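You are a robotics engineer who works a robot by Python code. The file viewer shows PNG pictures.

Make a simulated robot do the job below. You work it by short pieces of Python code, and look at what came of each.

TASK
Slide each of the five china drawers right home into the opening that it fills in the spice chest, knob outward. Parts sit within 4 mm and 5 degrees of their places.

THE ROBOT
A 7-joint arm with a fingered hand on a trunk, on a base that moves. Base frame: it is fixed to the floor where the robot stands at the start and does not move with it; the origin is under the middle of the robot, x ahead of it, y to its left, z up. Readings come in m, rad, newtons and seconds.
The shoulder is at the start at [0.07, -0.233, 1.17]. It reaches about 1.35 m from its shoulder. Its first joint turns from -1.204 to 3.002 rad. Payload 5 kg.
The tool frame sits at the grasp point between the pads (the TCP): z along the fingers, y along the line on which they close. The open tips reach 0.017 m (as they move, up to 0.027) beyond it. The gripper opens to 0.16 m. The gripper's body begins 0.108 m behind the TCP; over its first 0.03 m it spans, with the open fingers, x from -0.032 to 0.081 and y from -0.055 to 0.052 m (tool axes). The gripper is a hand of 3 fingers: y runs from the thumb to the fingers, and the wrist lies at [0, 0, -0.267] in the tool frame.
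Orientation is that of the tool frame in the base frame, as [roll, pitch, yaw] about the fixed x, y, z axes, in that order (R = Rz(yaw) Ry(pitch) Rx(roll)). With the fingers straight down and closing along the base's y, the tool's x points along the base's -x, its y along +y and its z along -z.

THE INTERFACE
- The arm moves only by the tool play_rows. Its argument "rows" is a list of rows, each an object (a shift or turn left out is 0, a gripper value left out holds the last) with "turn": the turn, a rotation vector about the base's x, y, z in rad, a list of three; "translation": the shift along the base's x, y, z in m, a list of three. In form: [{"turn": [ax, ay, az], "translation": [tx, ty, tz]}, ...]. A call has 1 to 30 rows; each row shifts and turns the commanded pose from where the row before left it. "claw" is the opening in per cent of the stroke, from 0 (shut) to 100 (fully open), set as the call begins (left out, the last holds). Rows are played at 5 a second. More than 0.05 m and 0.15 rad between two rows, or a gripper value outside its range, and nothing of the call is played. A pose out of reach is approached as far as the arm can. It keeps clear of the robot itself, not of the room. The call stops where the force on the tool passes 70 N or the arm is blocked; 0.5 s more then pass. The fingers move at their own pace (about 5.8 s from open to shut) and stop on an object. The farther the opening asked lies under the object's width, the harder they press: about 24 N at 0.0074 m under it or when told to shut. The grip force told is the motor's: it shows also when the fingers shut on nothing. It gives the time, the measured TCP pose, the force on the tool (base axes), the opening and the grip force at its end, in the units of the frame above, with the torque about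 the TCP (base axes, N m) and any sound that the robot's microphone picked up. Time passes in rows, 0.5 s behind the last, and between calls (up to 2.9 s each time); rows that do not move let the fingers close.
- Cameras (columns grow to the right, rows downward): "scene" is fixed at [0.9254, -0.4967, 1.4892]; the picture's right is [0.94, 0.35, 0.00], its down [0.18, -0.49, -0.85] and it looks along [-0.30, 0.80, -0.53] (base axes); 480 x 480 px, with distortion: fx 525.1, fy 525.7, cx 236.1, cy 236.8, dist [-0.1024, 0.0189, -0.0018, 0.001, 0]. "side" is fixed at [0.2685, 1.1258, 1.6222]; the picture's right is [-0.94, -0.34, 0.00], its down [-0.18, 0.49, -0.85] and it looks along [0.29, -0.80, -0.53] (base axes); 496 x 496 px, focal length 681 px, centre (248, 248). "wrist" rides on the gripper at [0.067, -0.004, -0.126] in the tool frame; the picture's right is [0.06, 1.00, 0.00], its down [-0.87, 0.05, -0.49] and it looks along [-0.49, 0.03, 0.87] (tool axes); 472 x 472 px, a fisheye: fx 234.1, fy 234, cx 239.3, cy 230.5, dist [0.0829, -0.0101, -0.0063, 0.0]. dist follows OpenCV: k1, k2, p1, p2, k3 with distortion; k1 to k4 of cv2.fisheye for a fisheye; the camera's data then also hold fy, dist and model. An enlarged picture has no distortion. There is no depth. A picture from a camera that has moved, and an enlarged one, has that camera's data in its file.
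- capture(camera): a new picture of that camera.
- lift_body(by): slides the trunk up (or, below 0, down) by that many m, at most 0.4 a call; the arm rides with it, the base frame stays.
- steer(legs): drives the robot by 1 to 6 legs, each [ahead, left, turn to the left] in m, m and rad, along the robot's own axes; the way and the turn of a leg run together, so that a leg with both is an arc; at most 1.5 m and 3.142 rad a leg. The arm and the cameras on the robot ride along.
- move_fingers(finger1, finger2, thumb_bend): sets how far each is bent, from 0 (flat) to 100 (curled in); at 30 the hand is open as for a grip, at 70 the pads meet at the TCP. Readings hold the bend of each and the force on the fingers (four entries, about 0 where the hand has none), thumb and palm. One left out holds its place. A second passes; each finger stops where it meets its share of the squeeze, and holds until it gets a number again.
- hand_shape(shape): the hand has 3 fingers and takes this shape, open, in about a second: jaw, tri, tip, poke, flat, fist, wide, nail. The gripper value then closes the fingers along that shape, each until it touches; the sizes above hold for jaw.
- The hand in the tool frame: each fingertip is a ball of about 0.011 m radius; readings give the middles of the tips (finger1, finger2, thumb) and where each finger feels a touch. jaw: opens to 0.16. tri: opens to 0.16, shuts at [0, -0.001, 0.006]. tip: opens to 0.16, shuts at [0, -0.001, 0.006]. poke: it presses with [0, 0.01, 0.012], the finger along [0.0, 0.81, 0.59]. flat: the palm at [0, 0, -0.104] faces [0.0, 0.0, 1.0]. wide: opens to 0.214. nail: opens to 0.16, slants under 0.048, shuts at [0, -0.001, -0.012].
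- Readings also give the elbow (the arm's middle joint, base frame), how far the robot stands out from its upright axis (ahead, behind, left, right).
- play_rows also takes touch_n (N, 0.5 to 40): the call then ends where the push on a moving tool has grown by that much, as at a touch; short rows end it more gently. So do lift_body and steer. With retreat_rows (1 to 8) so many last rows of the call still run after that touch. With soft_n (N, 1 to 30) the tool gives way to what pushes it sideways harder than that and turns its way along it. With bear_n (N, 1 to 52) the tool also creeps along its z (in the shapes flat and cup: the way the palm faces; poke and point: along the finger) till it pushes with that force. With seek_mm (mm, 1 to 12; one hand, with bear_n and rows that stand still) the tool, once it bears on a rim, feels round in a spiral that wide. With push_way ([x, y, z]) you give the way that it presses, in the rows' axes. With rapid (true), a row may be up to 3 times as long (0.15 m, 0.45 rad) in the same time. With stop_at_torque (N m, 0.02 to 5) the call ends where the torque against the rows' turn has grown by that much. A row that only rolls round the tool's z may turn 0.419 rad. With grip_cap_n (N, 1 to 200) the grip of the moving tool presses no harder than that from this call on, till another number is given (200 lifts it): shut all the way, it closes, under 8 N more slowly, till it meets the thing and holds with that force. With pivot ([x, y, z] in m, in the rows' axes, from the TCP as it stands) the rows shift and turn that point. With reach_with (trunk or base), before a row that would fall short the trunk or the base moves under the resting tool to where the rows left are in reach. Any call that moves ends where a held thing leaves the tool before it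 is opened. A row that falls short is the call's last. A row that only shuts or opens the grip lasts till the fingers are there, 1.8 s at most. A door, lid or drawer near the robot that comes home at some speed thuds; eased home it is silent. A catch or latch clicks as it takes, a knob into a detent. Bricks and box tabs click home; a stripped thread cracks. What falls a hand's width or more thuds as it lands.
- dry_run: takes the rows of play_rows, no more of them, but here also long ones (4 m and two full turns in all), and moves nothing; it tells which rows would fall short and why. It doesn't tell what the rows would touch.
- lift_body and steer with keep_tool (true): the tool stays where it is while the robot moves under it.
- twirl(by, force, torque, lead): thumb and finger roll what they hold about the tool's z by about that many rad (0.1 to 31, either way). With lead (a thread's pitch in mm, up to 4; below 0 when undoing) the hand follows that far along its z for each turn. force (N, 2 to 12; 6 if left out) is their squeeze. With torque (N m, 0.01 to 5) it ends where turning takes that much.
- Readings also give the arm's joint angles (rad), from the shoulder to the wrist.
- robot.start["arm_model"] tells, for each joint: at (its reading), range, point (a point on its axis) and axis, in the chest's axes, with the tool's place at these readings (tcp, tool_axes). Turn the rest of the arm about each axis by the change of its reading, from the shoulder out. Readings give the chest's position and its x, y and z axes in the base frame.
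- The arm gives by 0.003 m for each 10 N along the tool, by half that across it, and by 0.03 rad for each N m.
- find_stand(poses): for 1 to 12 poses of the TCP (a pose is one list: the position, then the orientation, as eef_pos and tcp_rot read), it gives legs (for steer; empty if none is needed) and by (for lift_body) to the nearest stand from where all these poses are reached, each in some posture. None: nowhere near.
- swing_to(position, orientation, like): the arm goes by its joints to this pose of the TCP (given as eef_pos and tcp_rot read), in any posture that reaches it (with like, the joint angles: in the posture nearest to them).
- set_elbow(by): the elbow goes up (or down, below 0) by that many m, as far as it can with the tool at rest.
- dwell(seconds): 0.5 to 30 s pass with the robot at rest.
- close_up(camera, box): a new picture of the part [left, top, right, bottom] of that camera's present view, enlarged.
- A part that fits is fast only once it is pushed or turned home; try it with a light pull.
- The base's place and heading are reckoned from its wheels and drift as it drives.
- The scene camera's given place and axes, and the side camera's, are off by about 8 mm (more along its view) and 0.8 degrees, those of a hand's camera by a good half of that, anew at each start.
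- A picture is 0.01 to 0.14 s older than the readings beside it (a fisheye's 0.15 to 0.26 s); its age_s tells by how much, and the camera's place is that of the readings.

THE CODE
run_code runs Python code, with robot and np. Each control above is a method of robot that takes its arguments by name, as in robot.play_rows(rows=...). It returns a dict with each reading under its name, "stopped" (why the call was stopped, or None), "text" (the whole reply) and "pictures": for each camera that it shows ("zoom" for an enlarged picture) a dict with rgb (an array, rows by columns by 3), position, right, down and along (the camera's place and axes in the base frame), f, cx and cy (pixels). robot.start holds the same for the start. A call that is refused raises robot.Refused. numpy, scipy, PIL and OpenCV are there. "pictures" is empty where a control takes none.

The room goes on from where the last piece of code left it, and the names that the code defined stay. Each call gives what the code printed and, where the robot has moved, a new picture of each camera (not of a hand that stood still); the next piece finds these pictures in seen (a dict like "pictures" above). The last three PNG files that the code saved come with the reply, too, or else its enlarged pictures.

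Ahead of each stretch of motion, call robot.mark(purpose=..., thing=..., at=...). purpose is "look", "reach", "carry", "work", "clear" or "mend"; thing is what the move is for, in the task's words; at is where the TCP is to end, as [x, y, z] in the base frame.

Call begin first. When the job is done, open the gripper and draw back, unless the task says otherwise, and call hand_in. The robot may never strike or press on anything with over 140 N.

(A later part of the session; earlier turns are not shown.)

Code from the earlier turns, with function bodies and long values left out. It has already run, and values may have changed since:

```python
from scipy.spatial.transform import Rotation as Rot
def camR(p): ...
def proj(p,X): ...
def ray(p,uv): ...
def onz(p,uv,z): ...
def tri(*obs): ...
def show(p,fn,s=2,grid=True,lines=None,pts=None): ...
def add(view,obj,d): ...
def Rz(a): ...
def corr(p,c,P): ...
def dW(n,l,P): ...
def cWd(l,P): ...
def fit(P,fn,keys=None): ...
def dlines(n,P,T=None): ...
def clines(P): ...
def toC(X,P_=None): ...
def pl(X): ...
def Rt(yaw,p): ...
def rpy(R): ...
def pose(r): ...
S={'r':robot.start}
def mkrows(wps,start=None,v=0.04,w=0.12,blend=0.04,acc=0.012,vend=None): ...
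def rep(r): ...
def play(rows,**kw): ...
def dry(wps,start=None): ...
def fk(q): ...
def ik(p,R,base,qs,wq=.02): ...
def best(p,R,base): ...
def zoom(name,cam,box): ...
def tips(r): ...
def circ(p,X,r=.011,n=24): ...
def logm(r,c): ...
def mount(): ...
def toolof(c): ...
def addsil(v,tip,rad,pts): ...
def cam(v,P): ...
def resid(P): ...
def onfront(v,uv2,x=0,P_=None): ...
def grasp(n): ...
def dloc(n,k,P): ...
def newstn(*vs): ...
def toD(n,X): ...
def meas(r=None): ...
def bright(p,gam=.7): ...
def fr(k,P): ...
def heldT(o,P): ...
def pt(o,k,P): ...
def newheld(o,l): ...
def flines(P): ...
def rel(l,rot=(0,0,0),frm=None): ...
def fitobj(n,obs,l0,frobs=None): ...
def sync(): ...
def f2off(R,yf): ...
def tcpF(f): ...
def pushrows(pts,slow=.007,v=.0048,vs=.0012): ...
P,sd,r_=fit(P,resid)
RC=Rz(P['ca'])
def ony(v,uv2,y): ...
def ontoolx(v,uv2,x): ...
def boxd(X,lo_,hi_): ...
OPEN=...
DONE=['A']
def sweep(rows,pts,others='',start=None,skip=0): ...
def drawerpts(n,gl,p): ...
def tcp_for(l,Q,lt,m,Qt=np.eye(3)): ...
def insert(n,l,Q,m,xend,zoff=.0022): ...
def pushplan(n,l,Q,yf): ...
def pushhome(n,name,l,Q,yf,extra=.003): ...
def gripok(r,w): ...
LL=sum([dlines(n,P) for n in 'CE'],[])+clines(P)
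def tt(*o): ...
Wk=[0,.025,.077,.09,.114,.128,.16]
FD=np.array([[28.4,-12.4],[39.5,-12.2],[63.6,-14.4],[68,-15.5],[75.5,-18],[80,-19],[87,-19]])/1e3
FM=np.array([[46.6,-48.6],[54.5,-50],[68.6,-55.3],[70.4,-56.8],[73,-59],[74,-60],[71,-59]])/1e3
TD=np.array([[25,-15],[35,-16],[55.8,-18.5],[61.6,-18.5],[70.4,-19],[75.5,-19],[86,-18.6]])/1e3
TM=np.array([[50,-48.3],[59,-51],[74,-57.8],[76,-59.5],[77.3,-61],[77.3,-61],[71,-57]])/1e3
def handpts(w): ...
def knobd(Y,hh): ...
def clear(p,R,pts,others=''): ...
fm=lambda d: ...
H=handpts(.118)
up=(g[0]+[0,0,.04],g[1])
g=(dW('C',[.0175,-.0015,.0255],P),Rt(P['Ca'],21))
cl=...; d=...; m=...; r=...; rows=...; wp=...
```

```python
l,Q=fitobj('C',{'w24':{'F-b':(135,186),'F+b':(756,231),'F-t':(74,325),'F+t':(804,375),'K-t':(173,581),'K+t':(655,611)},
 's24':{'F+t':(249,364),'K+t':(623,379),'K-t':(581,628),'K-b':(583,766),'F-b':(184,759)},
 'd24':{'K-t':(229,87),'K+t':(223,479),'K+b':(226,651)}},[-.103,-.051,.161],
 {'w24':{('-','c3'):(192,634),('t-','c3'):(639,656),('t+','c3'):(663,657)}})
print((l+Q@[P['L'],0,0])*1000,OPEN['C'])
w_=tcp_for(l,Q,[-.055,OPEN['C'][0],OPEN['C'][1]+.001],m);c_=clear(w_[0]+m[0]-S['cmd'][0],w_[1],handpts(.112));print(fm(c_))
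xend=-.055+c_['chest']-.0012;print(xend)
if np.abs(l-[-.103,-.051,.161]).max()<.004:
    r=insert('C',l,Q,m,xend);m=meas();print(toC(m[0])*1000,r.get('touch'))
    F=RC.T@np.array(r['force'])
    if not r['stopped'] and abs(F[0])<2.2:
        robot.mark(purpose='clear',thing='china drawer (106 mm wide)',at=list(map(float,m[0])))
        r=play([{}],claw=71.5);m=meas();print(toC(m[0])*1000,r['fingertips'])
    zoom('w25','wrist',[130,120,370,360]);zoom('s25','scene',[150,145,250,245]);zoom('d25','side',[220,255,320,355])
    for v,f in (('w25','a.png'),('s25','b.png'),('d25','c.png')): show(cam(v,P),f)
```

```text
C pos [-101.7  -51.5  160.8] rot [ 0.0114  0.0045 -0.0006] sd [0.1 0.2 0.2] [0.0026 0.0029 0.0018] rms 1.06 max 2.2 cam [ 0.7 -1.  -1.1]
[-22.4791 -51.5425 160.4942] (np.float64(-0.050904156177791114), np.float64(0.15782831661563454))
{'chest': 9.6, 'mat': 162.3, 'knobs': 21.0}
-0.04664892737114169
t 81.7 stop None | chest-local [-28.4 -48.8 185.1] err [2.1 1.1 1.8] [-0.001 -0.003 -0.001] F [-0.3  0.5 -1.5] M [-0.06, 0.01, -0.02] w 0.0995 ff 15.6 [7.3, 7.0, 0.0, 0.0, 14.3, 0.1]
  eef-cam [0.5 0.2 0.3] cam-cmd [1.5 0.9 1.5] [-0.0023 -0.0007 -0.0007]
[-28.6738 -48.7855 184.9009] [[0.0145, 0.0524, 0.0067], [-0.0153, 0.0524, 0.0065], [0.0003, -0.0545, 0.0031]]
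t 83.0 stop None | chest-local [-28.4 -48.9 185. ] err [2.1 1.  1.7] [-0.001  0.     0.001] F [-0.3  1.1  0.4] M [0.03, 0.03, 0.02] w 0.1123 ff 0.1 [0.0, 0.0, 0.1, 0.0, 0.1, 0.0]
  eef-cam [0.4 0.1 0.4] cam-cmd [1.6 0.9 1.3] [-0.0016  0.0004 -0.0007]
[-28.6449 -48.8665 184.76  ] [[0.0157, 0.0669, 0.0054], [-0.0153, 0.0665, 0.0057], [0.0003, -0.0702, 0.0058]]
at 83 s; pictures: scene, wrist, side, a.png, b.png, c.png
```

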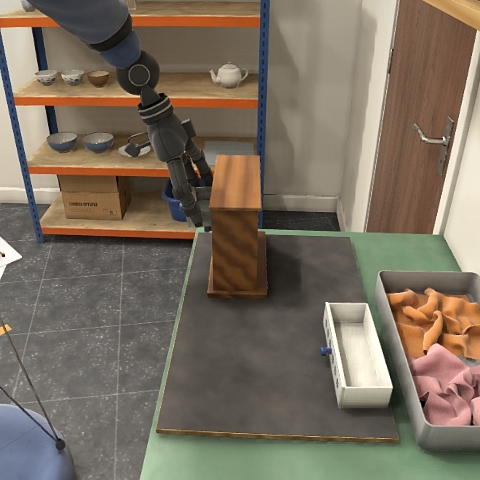

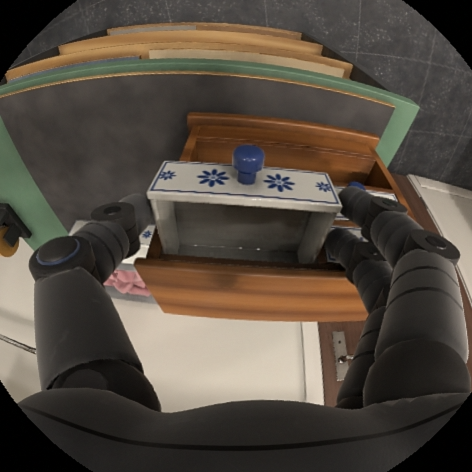

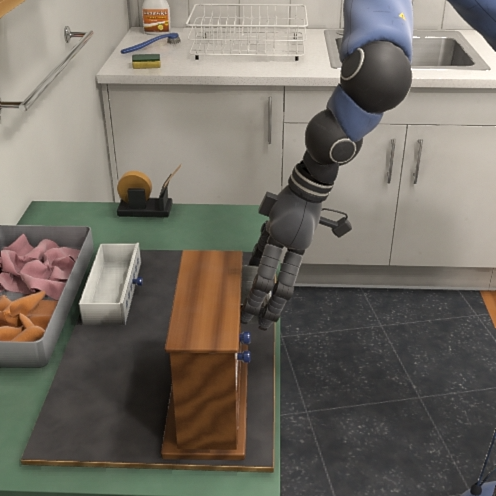

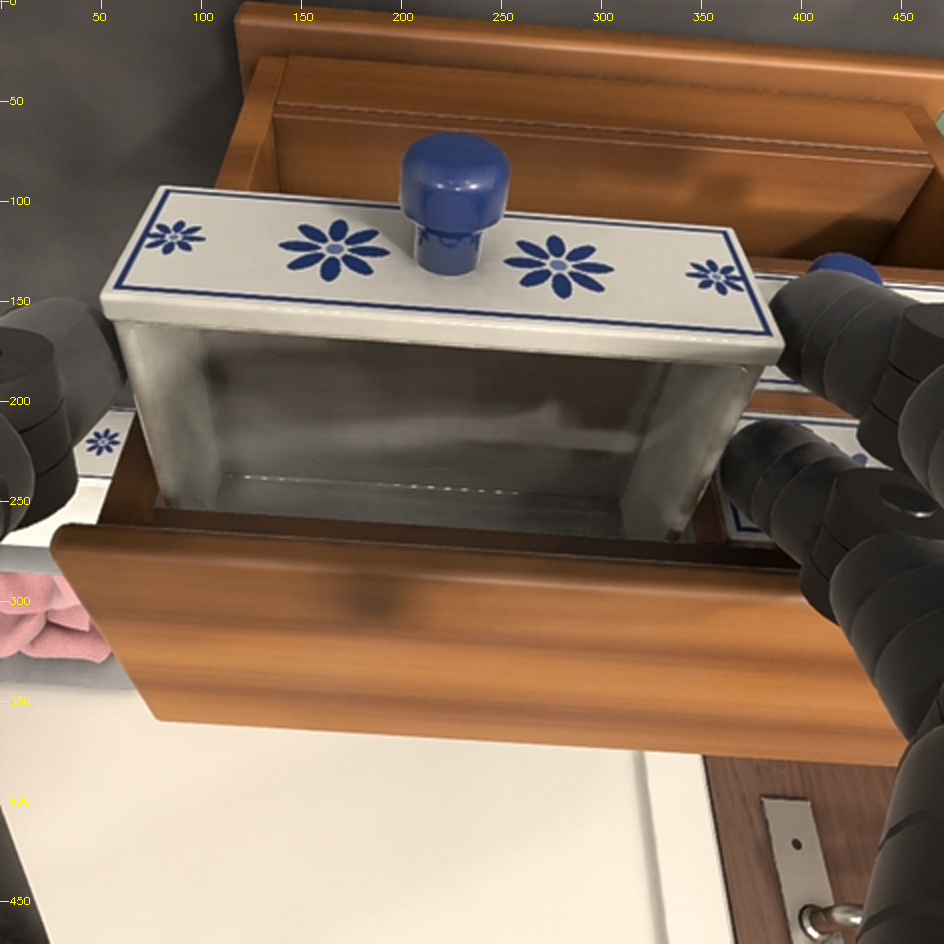

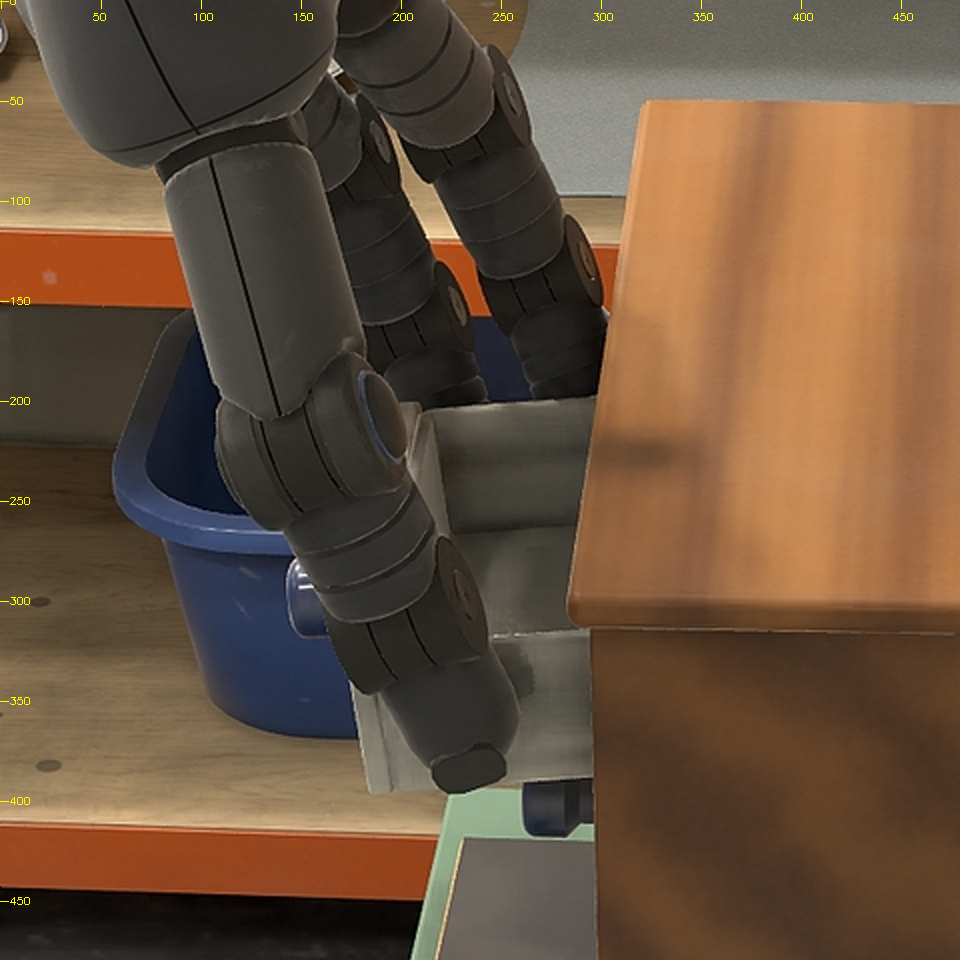

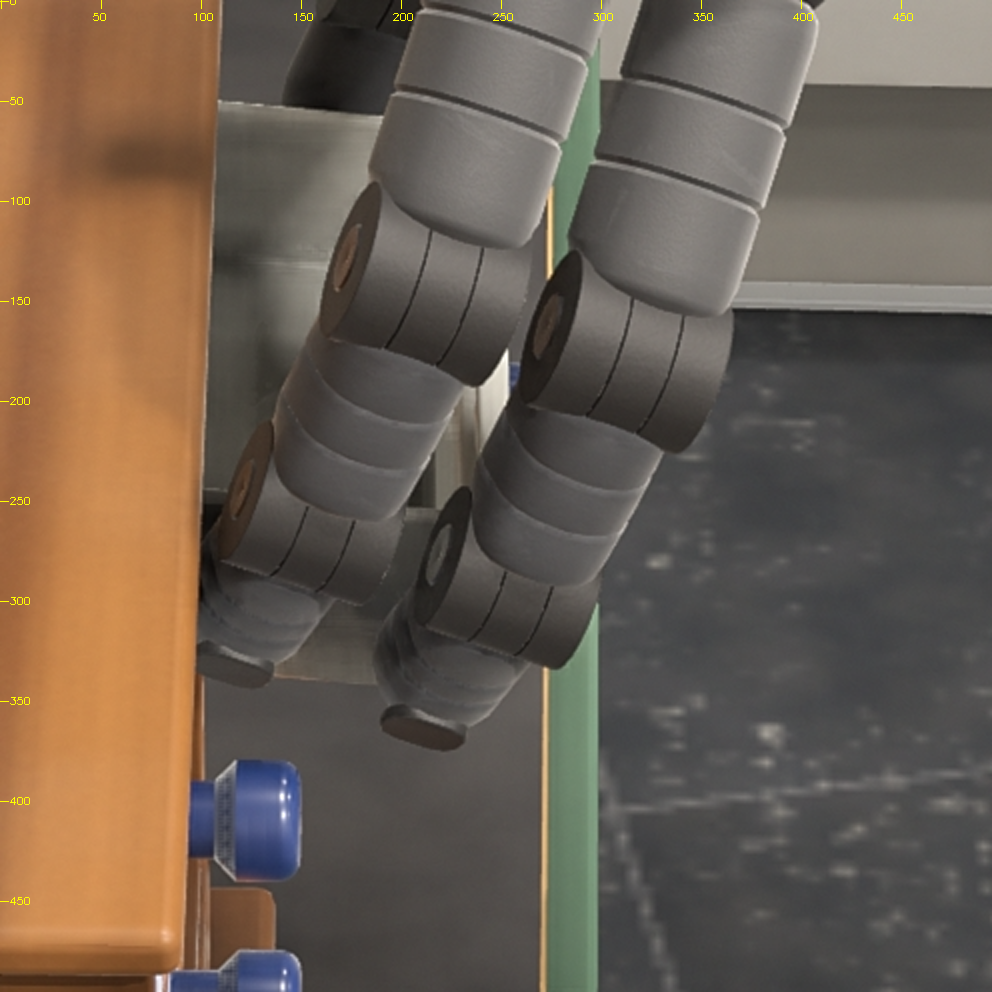

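```python
l,Q=fitobj('C',{'w25':{'F-b':(160,185),'F+b':(734,228),'F-t':(100,294),'F+t':(784,343)},'s25':{'F-b':(369,794)}},[-.046,-.051,.154],
  {'w25':{('-','f1'):(274,116),('+','f1'):(933,165),('-','c3'):(154,508),('t+','c3'):(725,543)}})
r=pushhome('C','china drawer (106 mm wide)',l,Q,.0666)
zoom('w26','wrist',[220,150,420,350]);zoom('d26','side',[210,275,300,365]);zoom('s26','scene',[290,285,420,415])
LL=dlines('E',P)+clines(P)
show(cam('w26',P),'a.png',lines=flines(P));show(cam('d26',P),'b.png',lines=clines(P));show(cam('s26',P),'c.png',lines=LL)
```

```text
C pos [-46.6 -51.3 153.8] rot [ 0.0092 -0.1025  0.0052] sd [0.3 0.3 0.3] [0.0063 0.0089 0.0054] rms 0.53 max 1.2 cam [-0.4 -0.9  0.2]
  eef-cam [0.4 0.1 0.4] cam-cmd [1.6 0.9 1.3] [-0.0016  0.0004 -0.0006]
knob [-67.7338 -51.5605 168.5428]
t 84.9 stop None | chest-local [ -99.7 -119.1  168.7] err [ 0.5 -0.8  0.2] [0.001 0.001 0.001] F [-0.5  0.1  0.2] M [0.02, 0.02, -0.01] w 0.1123 ff 0.1 [0.1, 0.0, 0.1, 0.0, 0.0, 0.0]
  eef-cam [ 0.4 -1.2  0.5] cam-cmd [ 0.1  0.4 -0.3] [ 0.0015 -0.0001  0.0012]
[-83.5166 -51.8492 167.4934] [-83.7338 -51.5605 167.5428]
t 89.1 stop None | chest-local [ -44.8 -117.   174.9] err [-0.9 -0.1 -0.2] [-0.002  0.001  0.006] F [-3.5  0.4  0.1] M [0.0, -0.02, 0.16] w 0.114 ff 0.0 [0.0, 2.8, 0.1, 0.1, 0.0, 0.0]
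  eef-cam [-0.5  0.4  0.9] cam-cmd [-0.4 -0.5 -1.1] [-0.0025  0.      0.0041]
[-28.4221 -50.673  173.5204] [-2.26, -0.87, 0.28] [None, [-0.0224, 0.068, 0.009], None] None
at 89 s; pictures: scene, wrist, side, a.png, b.png, c.png
```

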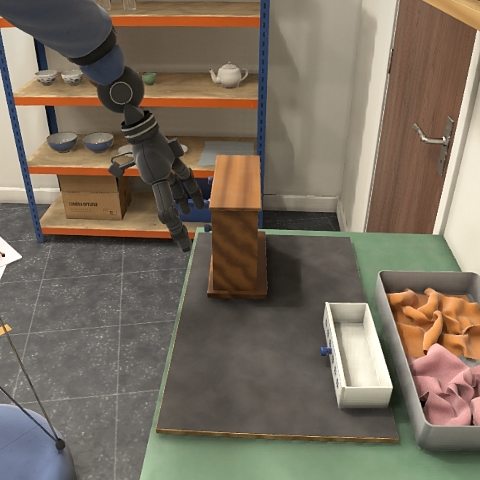

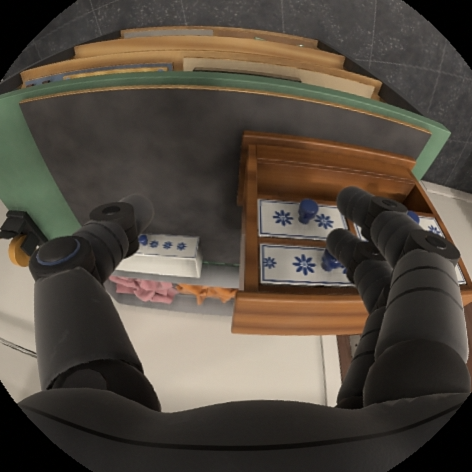

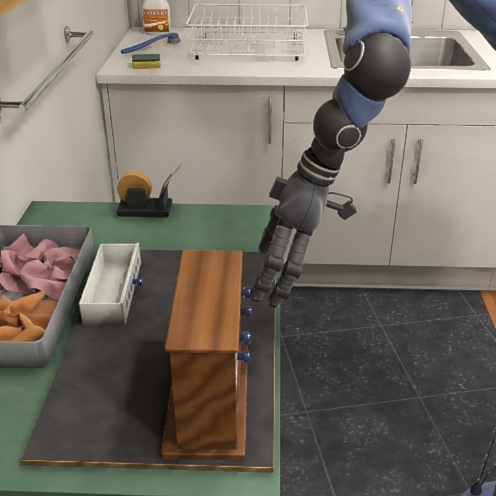

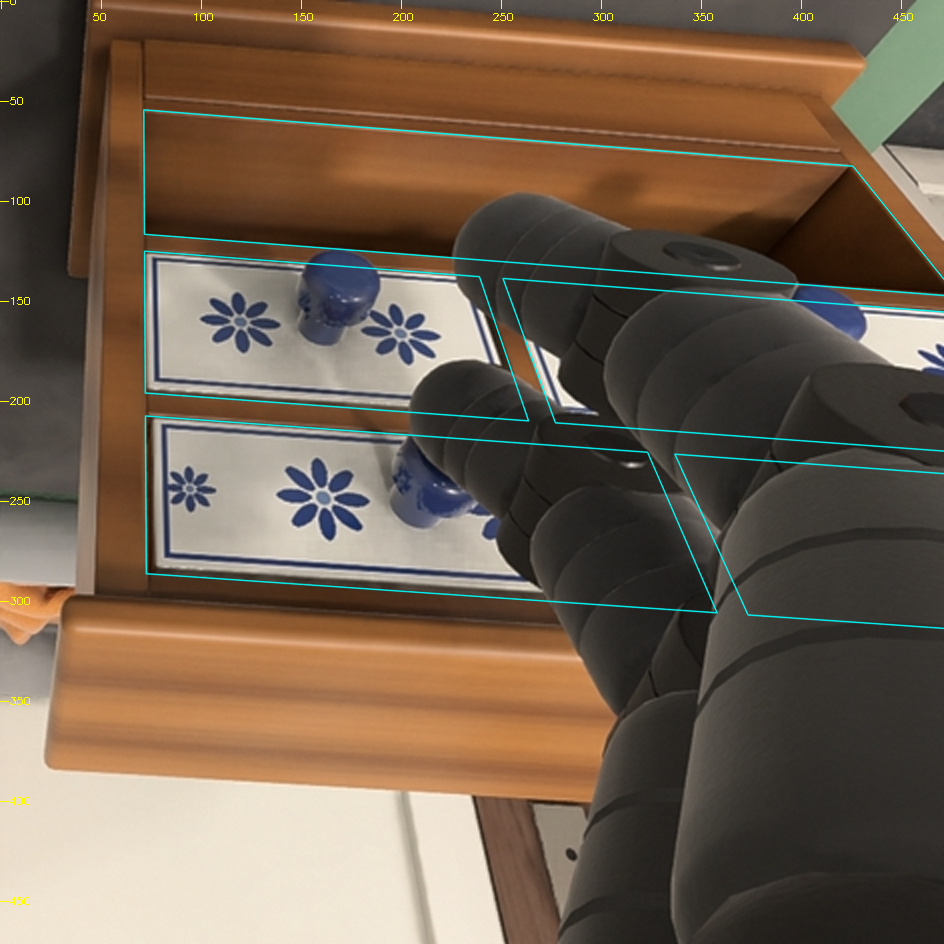

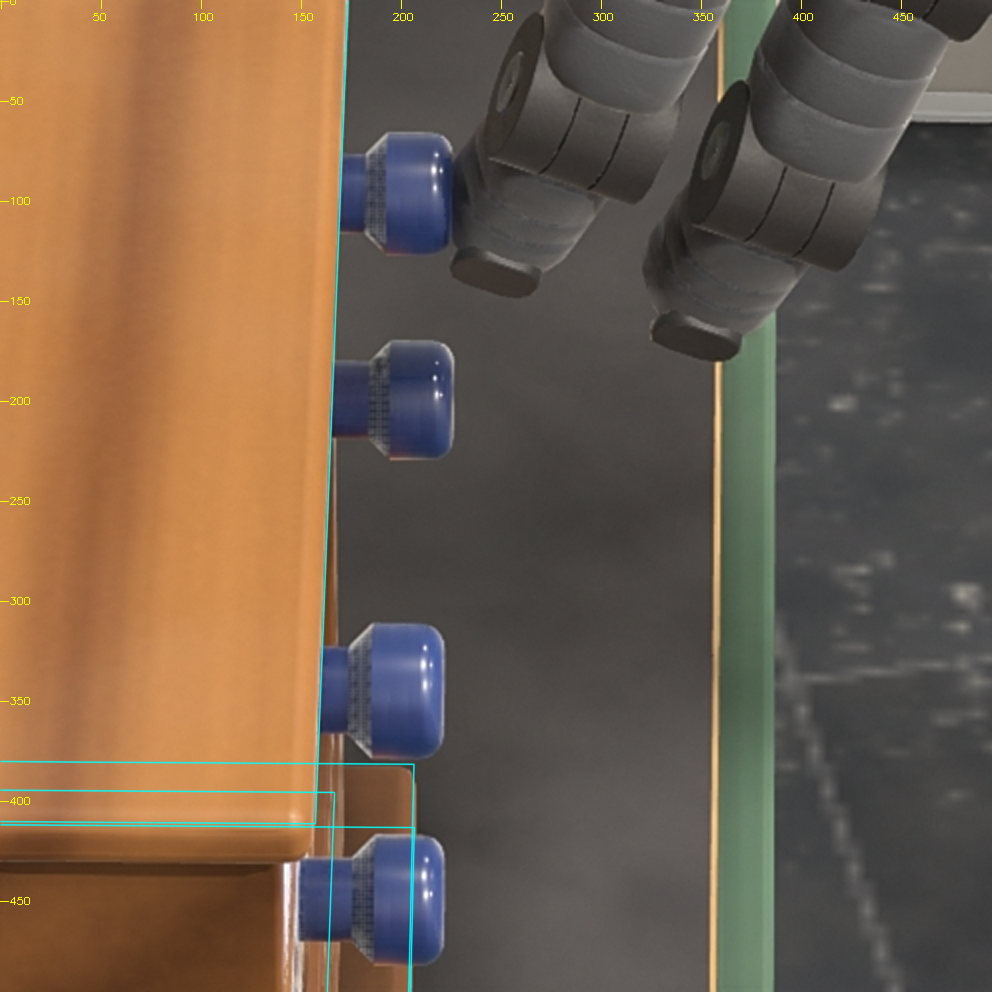

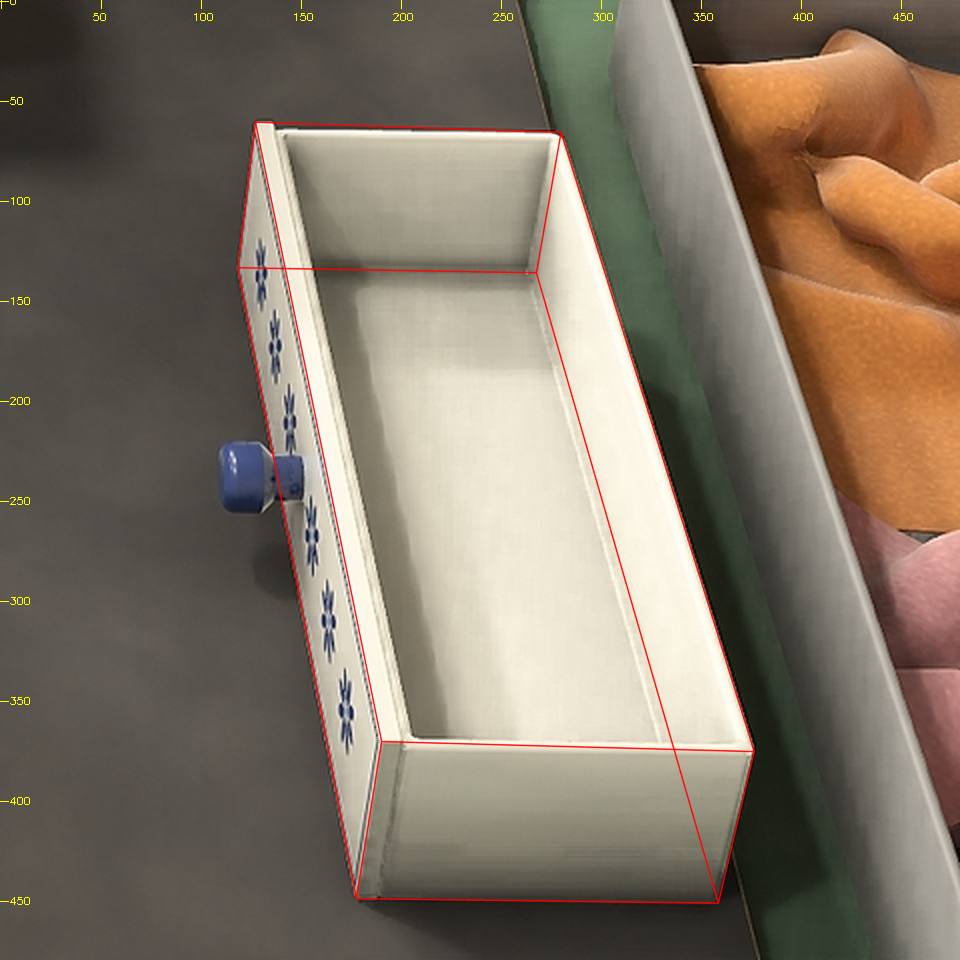

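```python
print('knob end',ony('d26',(454,193),-.051));DONE.append('C')
def RE(yaw,ph):
    ph=np.radians(ph);y=np.array([-np.cos(ph),0,-np.sin(ph)]);z=np.array([np.sin(ph),0,-np.cos(ph)]);return Rz(yaw)@np.c_[np.cross(y,z),y,z]
sync()
glE=np.array([-.0063,0,.0356])
g=(dW('E',glE,P),RE(P['Ea'],22));up=(g[0]+[0,0,.028],g[1])
Rm=lambda A,B,t:Rot.from_rotvec(t*Rot.from_matrix(B@A.T).as_rotvec()).as_matrix()@A
R0=S['cmd'][1]
wp=[rel([-.028,-.006,0]),(cWd([-.06,-.25,.155],P),Rm(R0,g[1],.25)),(g[0]+[0,0,.065],g[1]),up]
rows=mkrows(wp,v=.035,w=.13,acc=.009,blend=[.014,.05,.025]);print(len(rows))
c1=sweep(rows[:10],handpts(.112),'E',skip=1);c2=sweep(rows,handpts(.045),'E',skip=1);print(c1,c2)
RI=RE(P['ca'],22);t=np.array([-.104,0,P['f1']+.0025])+glE
d=dry(wp+[g,(g[0]+[0,0,.05],g[1]),(cWd([-.12,-.27,t[2]],P),RI),(cWd(t,P),RI),(cWd(t+[.06,0,0],P),RI),(cWd([-.15,0,.07],P),RI)]);print(d)
print(fm(clear(cWd([-.055,0,P['f1']]+glE,P),RI,handpts(.024))),fm(clear(cWd([-.055,0,P['f1']]+glE,P),RI,handpts(.034))))
robot.mark(purpose='reach',thing='long china drawer',at=list(map(float,g[0])))
if d.startswith('every') and min(v[0] for v in list(c1.values())+list(c2.values()))>4:
    r=play(rows,claw=26);m=meas();print(toD('E',m[0])*1000,r['fingertips'],r['joint angles'])
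    zoom('w27','wrist',[130,60,370,300]);zoom('s27','scene',[265,275,405,415]);zoom('d27','side',[75,210,195,330])
    for v,f in (('w27','a.png'),('s27','b.png'),('d27','c.png')):
        c=cam(v,P);show(c,f,lines=dlines('E',P)+sum([circ(c,t) for t in tips(r)],[]))
```

```text
knob end [-19.6891 -51.     174.5452]
  eef-cam [-0.5  0.4  0.9] cam-cmd [-0.4 -0.5 -1.1] [-0.0025  0.      0.0041]
18
{'chest': (27.1, 1), 'mat': (91.2, 9), 'knobs': (7.5, 1), 'E': (130.7, 9)} {'chest': (27.1, 1), 'mat': (34.6, 17), 'knobs': (15.4, 1), 'E': (9.3, 17)}
every row is in reach
fingertips at the last pose, as now bent (base frame): [[0.367, 0.288, 0.872], [0.357, 0.316, 0.872], [0.481, 0.342, 0.924]]
{'chest': 12.3, 'mat': 59.7, 'knobs': 22.8} {'chest': 10.0, 'mat': 57.9, 'knobs': 23.5}
t 93.1 stop None | chest-local [ 210.1 -295.3   62.1] err [ 1.9 -0.2 -1.5] [ 0.005 -0.002 -0.004] F [-0.9  0.  -0.1] M [-0.01, 0.01, -0.02] w 0.0432 ff 0.1 [0.1, 0.0, 0.0, 0.0, 0.1, 0.1]
  eef-cam [ 1.8  0.  -1.7] cam-cmd [ 0.1 -0.3  0.1] [ 0.003   0.     -0.0056]
[-5.4223 -0.5797 62.8953] [[0.0149, 0.031, 0.0053], [-0.0149, 0.0301, 0.0059], [0.0002, -0.0327, 0.0043]] [2.07, 0.454, -2.222, 1.707, -0.951, 0.023, -0.375]
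at 93 s; pictures: scene, wrist, side, a.png, b.png, c.png
```

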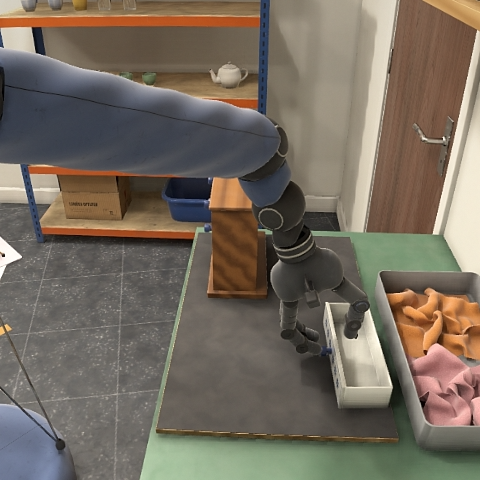

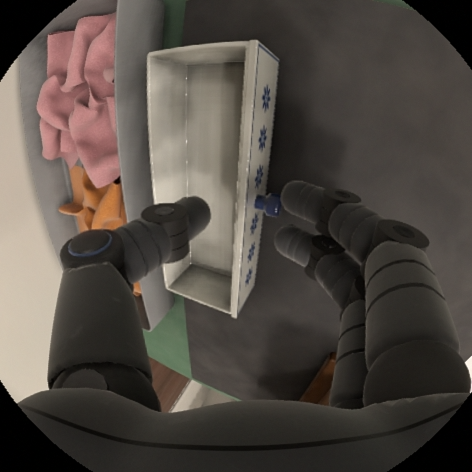

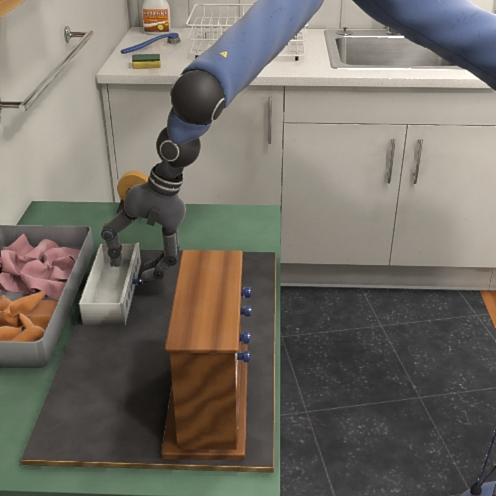

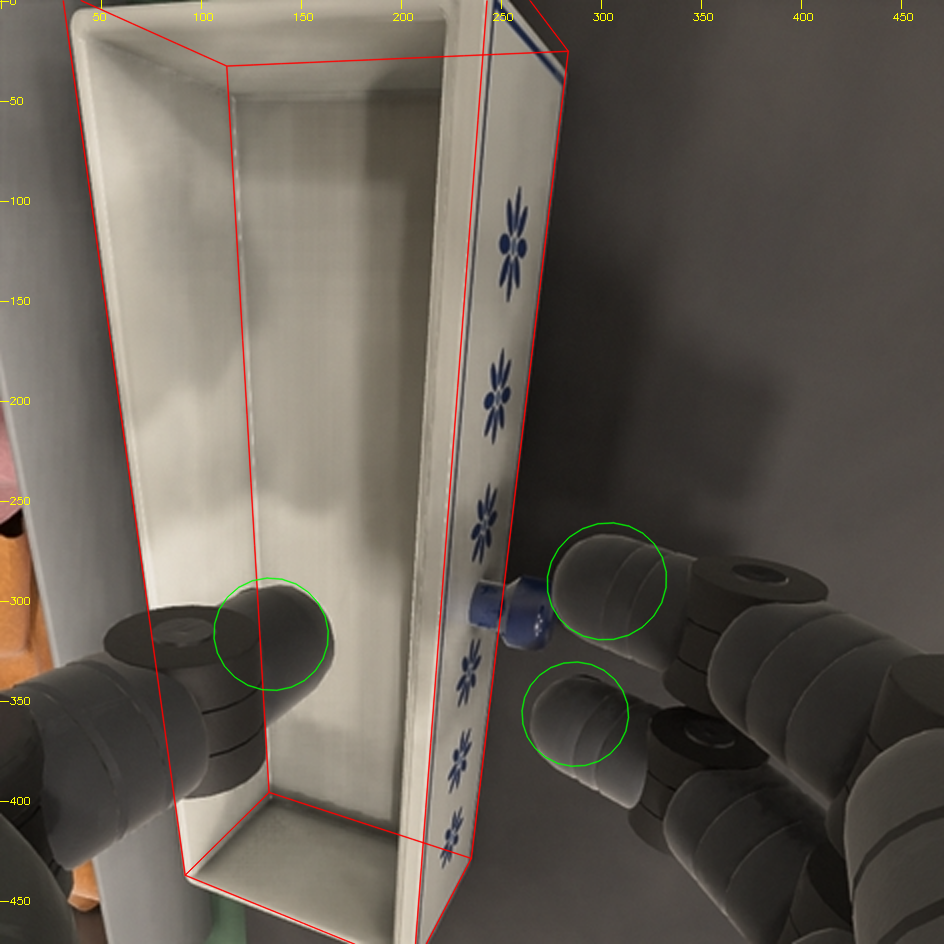

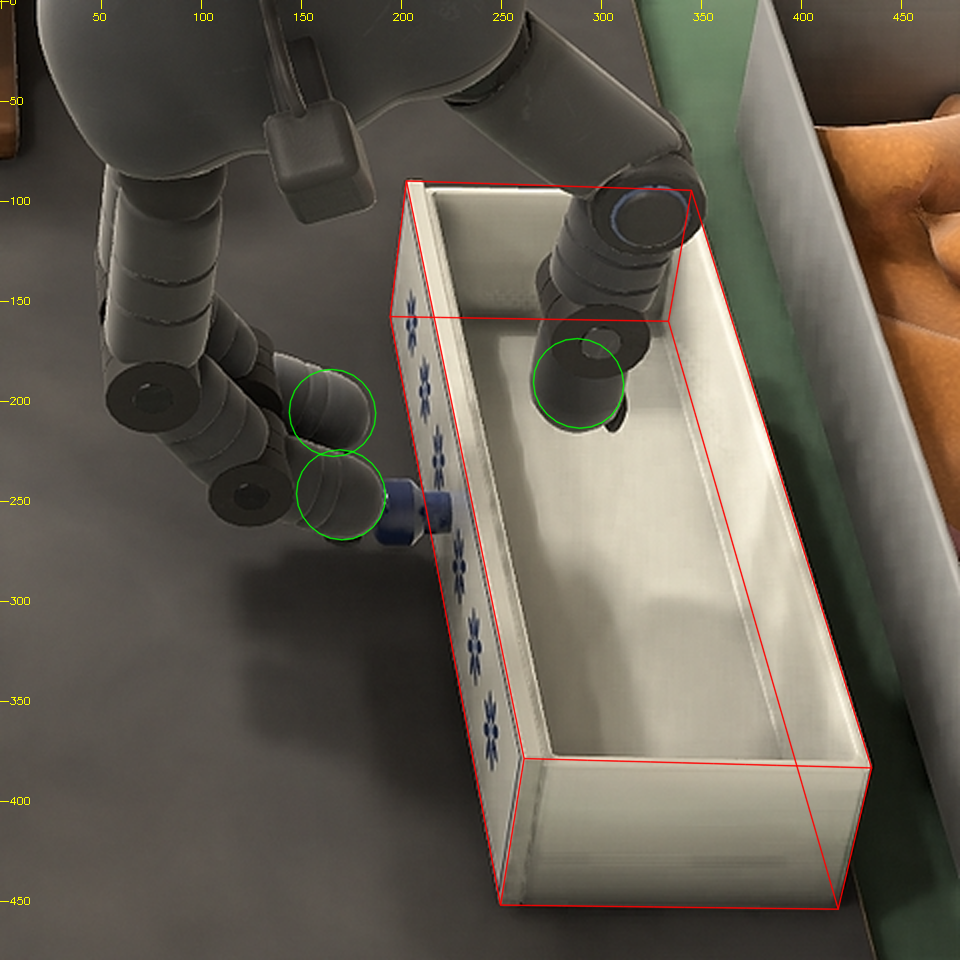

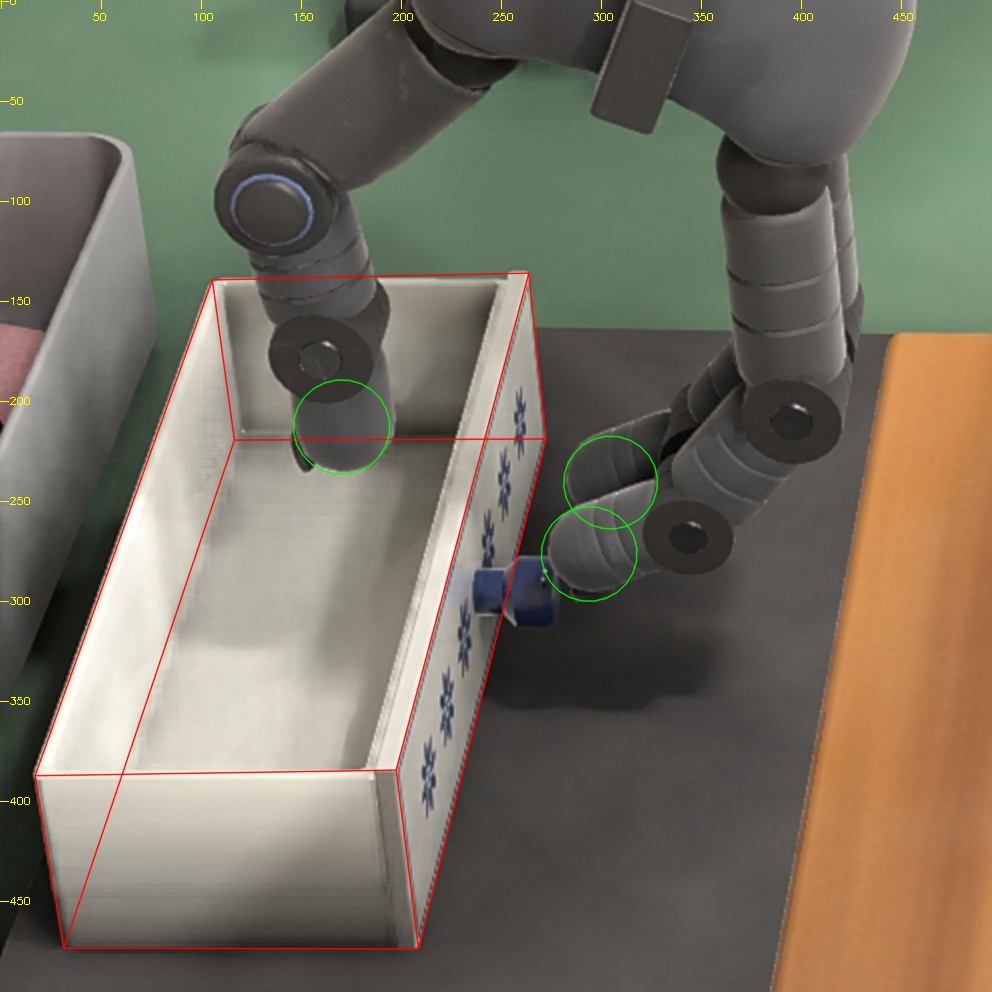

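```python
S['cmd']=(m[0],S['cmd'][1])
g=(dW('E',glE+[0,.0005,0],P),RE(P['Ea']+.003,22))
r=play(mkrows([g],acc=.007),touch_n=3.5,claw=24);m=meas();print(toD('E',m[0])*1000,r['fingertips'])
zoom('w28','wrist',[215,165,335,285]);zoom('s28','scene',[285,310,365,390]);zoom('d28','side',[100,240,183,323])
for v,f in (('w28','a.png'),('s28','b.png'),('d28','c.png')): show(bright(cam(v,P),.6),f)
```

```text
t 94.8 stop None | chest-local [ 208.4 -295.3   36.7] err [ 0.5 -1.2  1.1] [0.003 0.    0.002] F [ 0.6 -0.2 -1.1] M [-0.01, 0.05, -0.02] w 0.037 ff 0.0 [0.0, 0.0, 0.1, 0.0, 0.1, 0.0]
  eef-cam [ 1.5  0.2 -0.5] cam-cmd [-1.  -1.4  1.6] [0.0017 0.0022 0.0002]
[-6.9931 -0.6621 36.918 ] [[0.0144, 0.0284, 0.0069], [-0.0152, 0.0286, 0.0055], [0.0, -0.0304, 0.0055]]
at 95 s; pictures: scene, wrist, side, a.png, b.png, c.png
```

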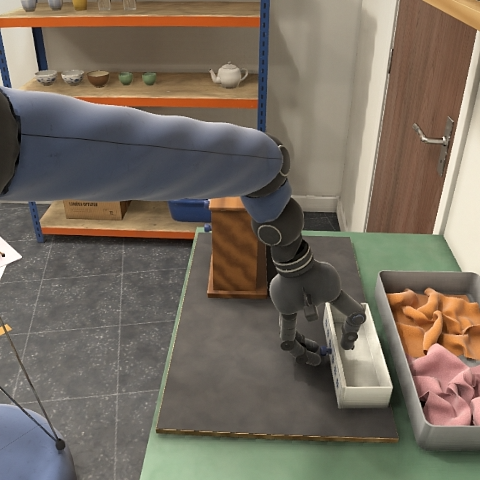

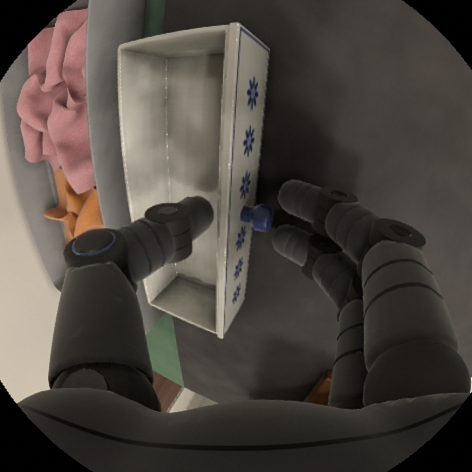

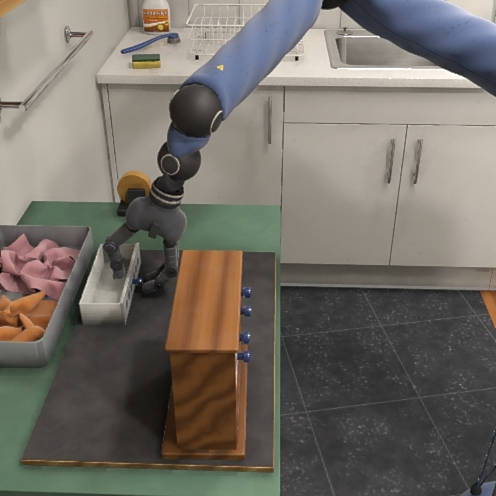

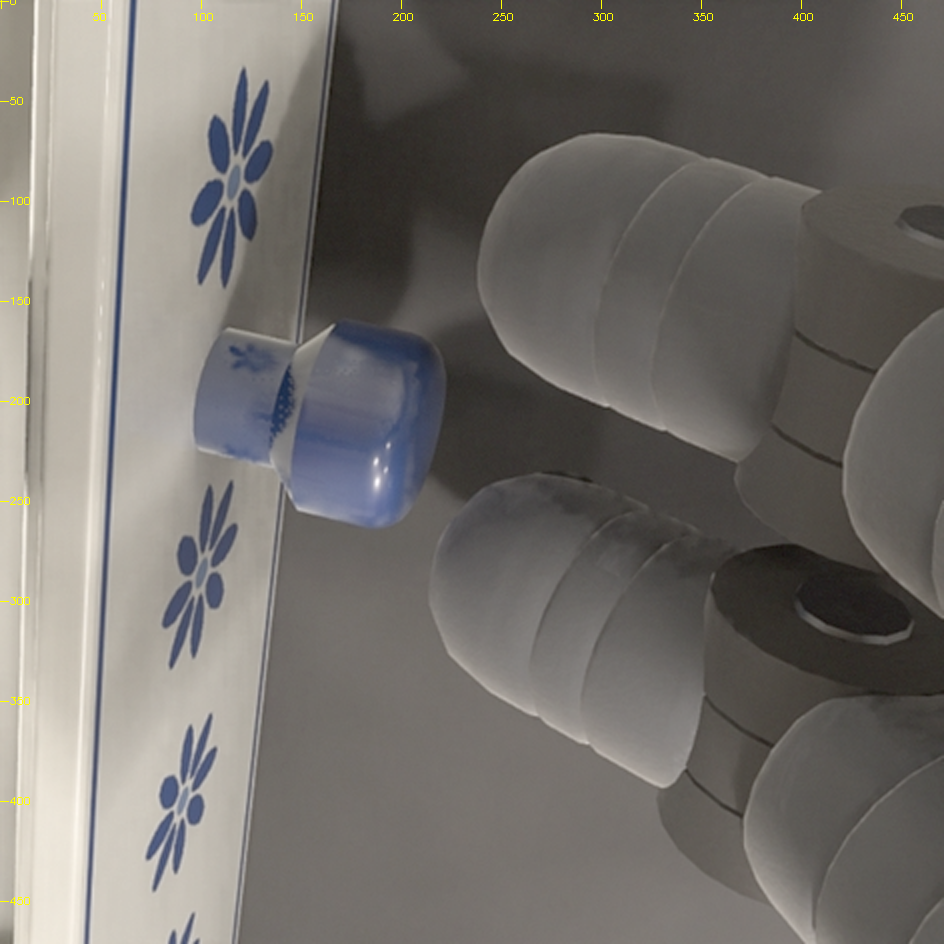

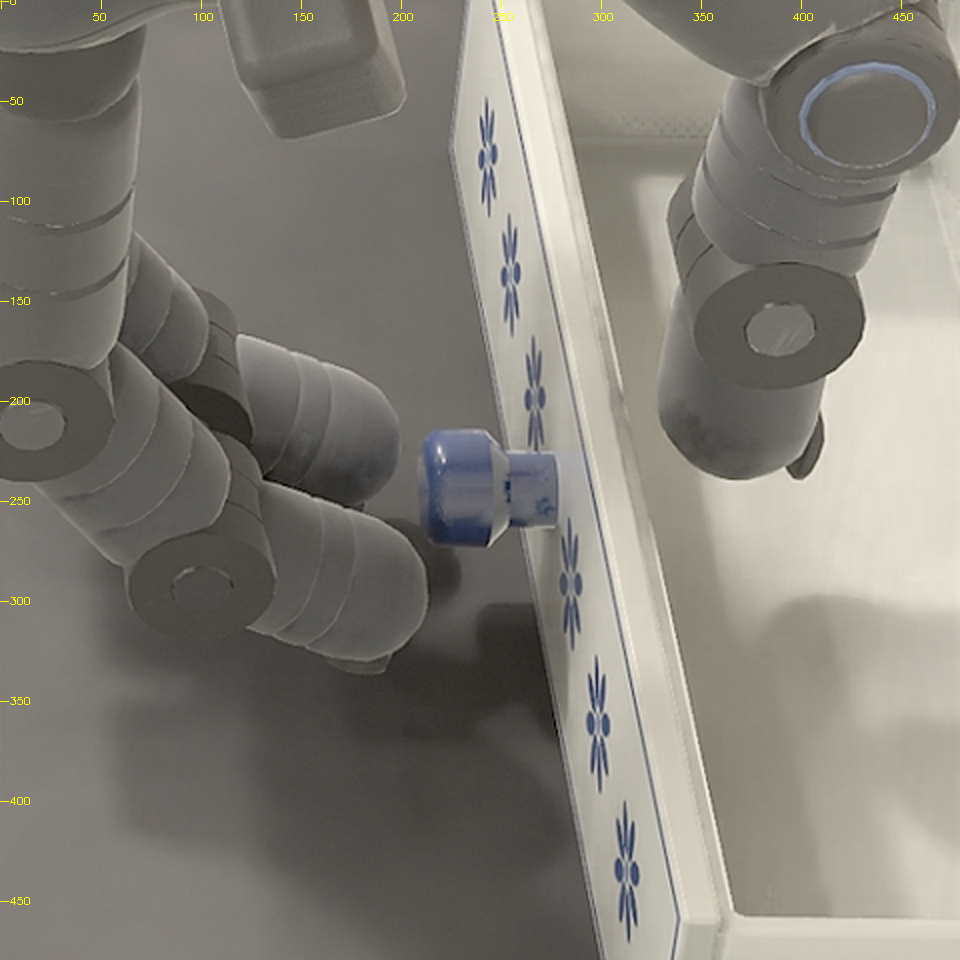

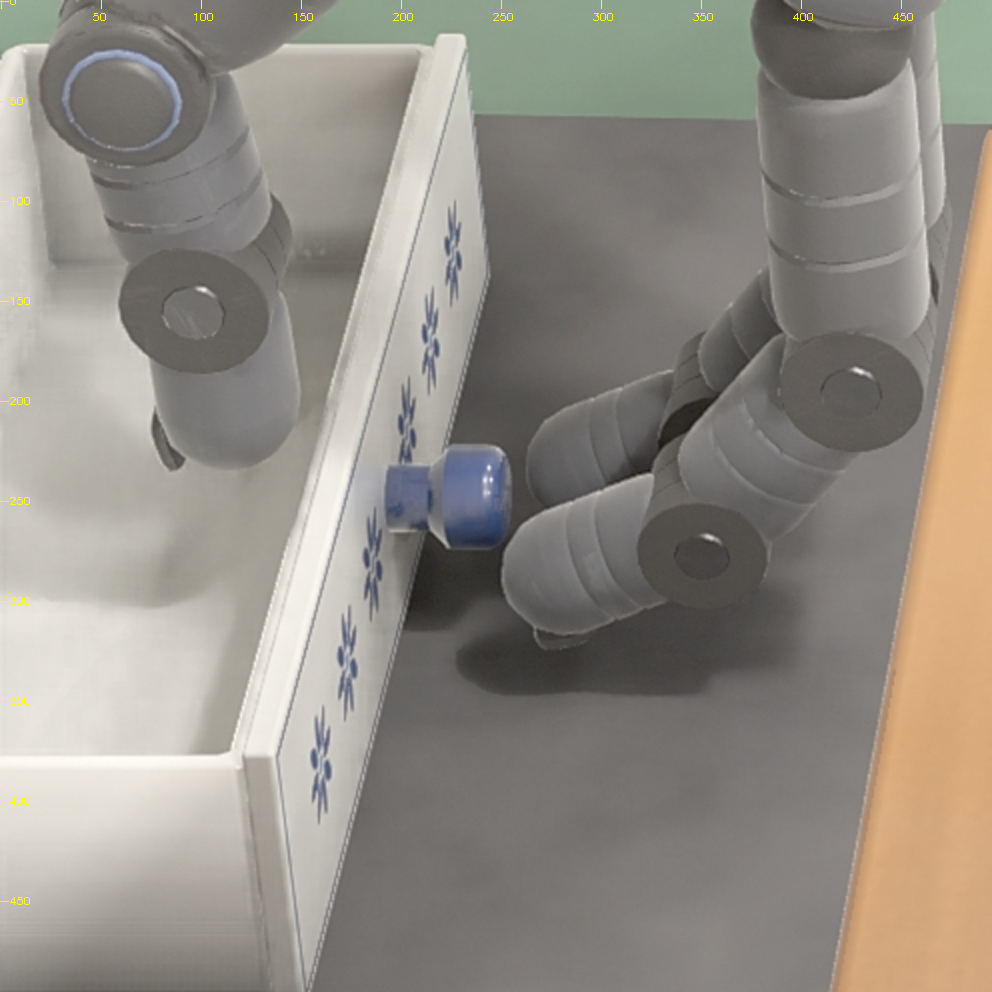

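```python
def tE(*o):
    X,e=tri(*[(cam(v,P),(np.array(uv)+.5)/2-.5) for v,uv in o]);return np.round(toD('E',X)*1000,1)
a=tE(('s28',(355,591)),('d28',(586,466)));b=tE(('s28',(330,439)),('d28',(563,574)));k=tE(('s28',(463,488)),('d28',(473,497)))
th=tE(('s28',(740,399)),('d28',(230,399)))
print(a,b,(a+b)/2,'knob',k,'thumb',th)
for uv,z in(((608,264),a[2]),((550,588),b[2]),((360,424),k[2])):
    print(toD('E',onz(cam('w28',P),(np.array(uv)+.5)/2-.5,P['z0']+z/1000))*1000)
print('thumb mid',ontoolx('s28',(867,116),.016),ontoolx('d28',(121,100),-.016),'dist',ontoolx('s28',(780,327),.013),ontoolx('d28',(193,312),-.013))
print('wall',toD('E',onz(cam('d28',P),(np.array((232,752))+.5)/2-.5,P['z0']+.0478))*1000)
```

```text
[-30.  -16.1  19.6] [-30.2  14.9  19.6] [-30.1  -0.6  19.6] knob [-13.4  -0.1  24.5] thumb [24.6 -0.8 43.5]
[-31.7493 -14.8705  19.6   ]
[-32.2888  15.4911  19.6   ]
[-14.5223   1.6015  24.5   ]
thumb mid [ 16.  -63.1 -54.7] [-16.  -63.  -54.1] dist [ 13.  -41.6 -18.6] [-13.  -41.5 -18. ]
wall [  6.8061 101.1604  47.8   ]
at 95 s; pictures: none, as the robot has not moved
```

```python
r=play([{'translation':list(map(float,RC@[0,.0007,-.0007]))},{},{}],claw=4,grip_cap_n=13);print(r.get('touch'),r['fingertips'],r.get('mean force'))
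f=r['finger forces']
if not r['stopped'] and min(f[0],f[1])>3 and f[4]>7 and .016<r['gripper_width']<.031:
    robot.mark(purpose='carry',thing='long china drawer',at=list(map(float,cWd(np.array([-.045,0,P['f1']])+glE,P))))
    r=play(mkrows([rel([-.006,0,.022])],acc=.005));print(r.get('touch'),r['fingertips'])
m=meas();print(toD('E',m[0])*1000)
zoom('w29','wrist',[170,150,320,300]);zoom('s29','scene',[275,280,405,410]);zoom('d29','side',[70,215,190,335])
for v,f in (('w29','a.png'),('s29','b.png'),('d29','c.png')): show(bright(cam(v,P),.8),f)
```

```text
t 96.6 stop None | chest-local [ 207.1 -295.1   36.9] err [-0.6 -2.1  2. ] [0.004 0.002 0.003] F [-0.2 -0.  -0.3] M [-0.03, 0.09, 0.03] w 0.0188 ff 13.1 [5.5, 7.3, 0.1, 0.0, 9.9, 0.0]
[[0.0072, 0.016, 0.0052], [-0.009, 0.0155, 0.0076], [0.0001, -0.0111, 0.001]] [[0.0147, 0.0177, 0.0065], [-0.0154, 0.0203, 0.0058], [0.0002, -0.02, 0.0034]] [0.2, 0.14, 0.17]
t 98.0 stop None | chest-local [ 203.8 -292.2   58.1] err [1.  1.5 1.2] [0.002 0.006 0.002] F [-0.8  0.8 -5. ] M [-0.02, 0.17, -0.04] w 0.0188 ff 12.6 [5.8, 9.1, 0.0, 0.0, 10.2, 0.0]
[[0.0072, 0.0162, 0.0052], [-0.0101, 0.0162, 0.0078], [0.0008, -0.0122, -0.0012]] [[0.0152, 0.0173, 0.005], [-0.0154, 0.0203, 0.0058], [0.0002, -0.02, 0.0034]]
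  eef-cam [ 0.8  0.5 -0.4] cam-cmd [0.2 1.  1.6] [0.0005 0.0074 0.0027]
[-11.3222   2.2663  58.2667]
at 98 s; pictures: scene, wrist, side, a.png, b.png, c.png
```

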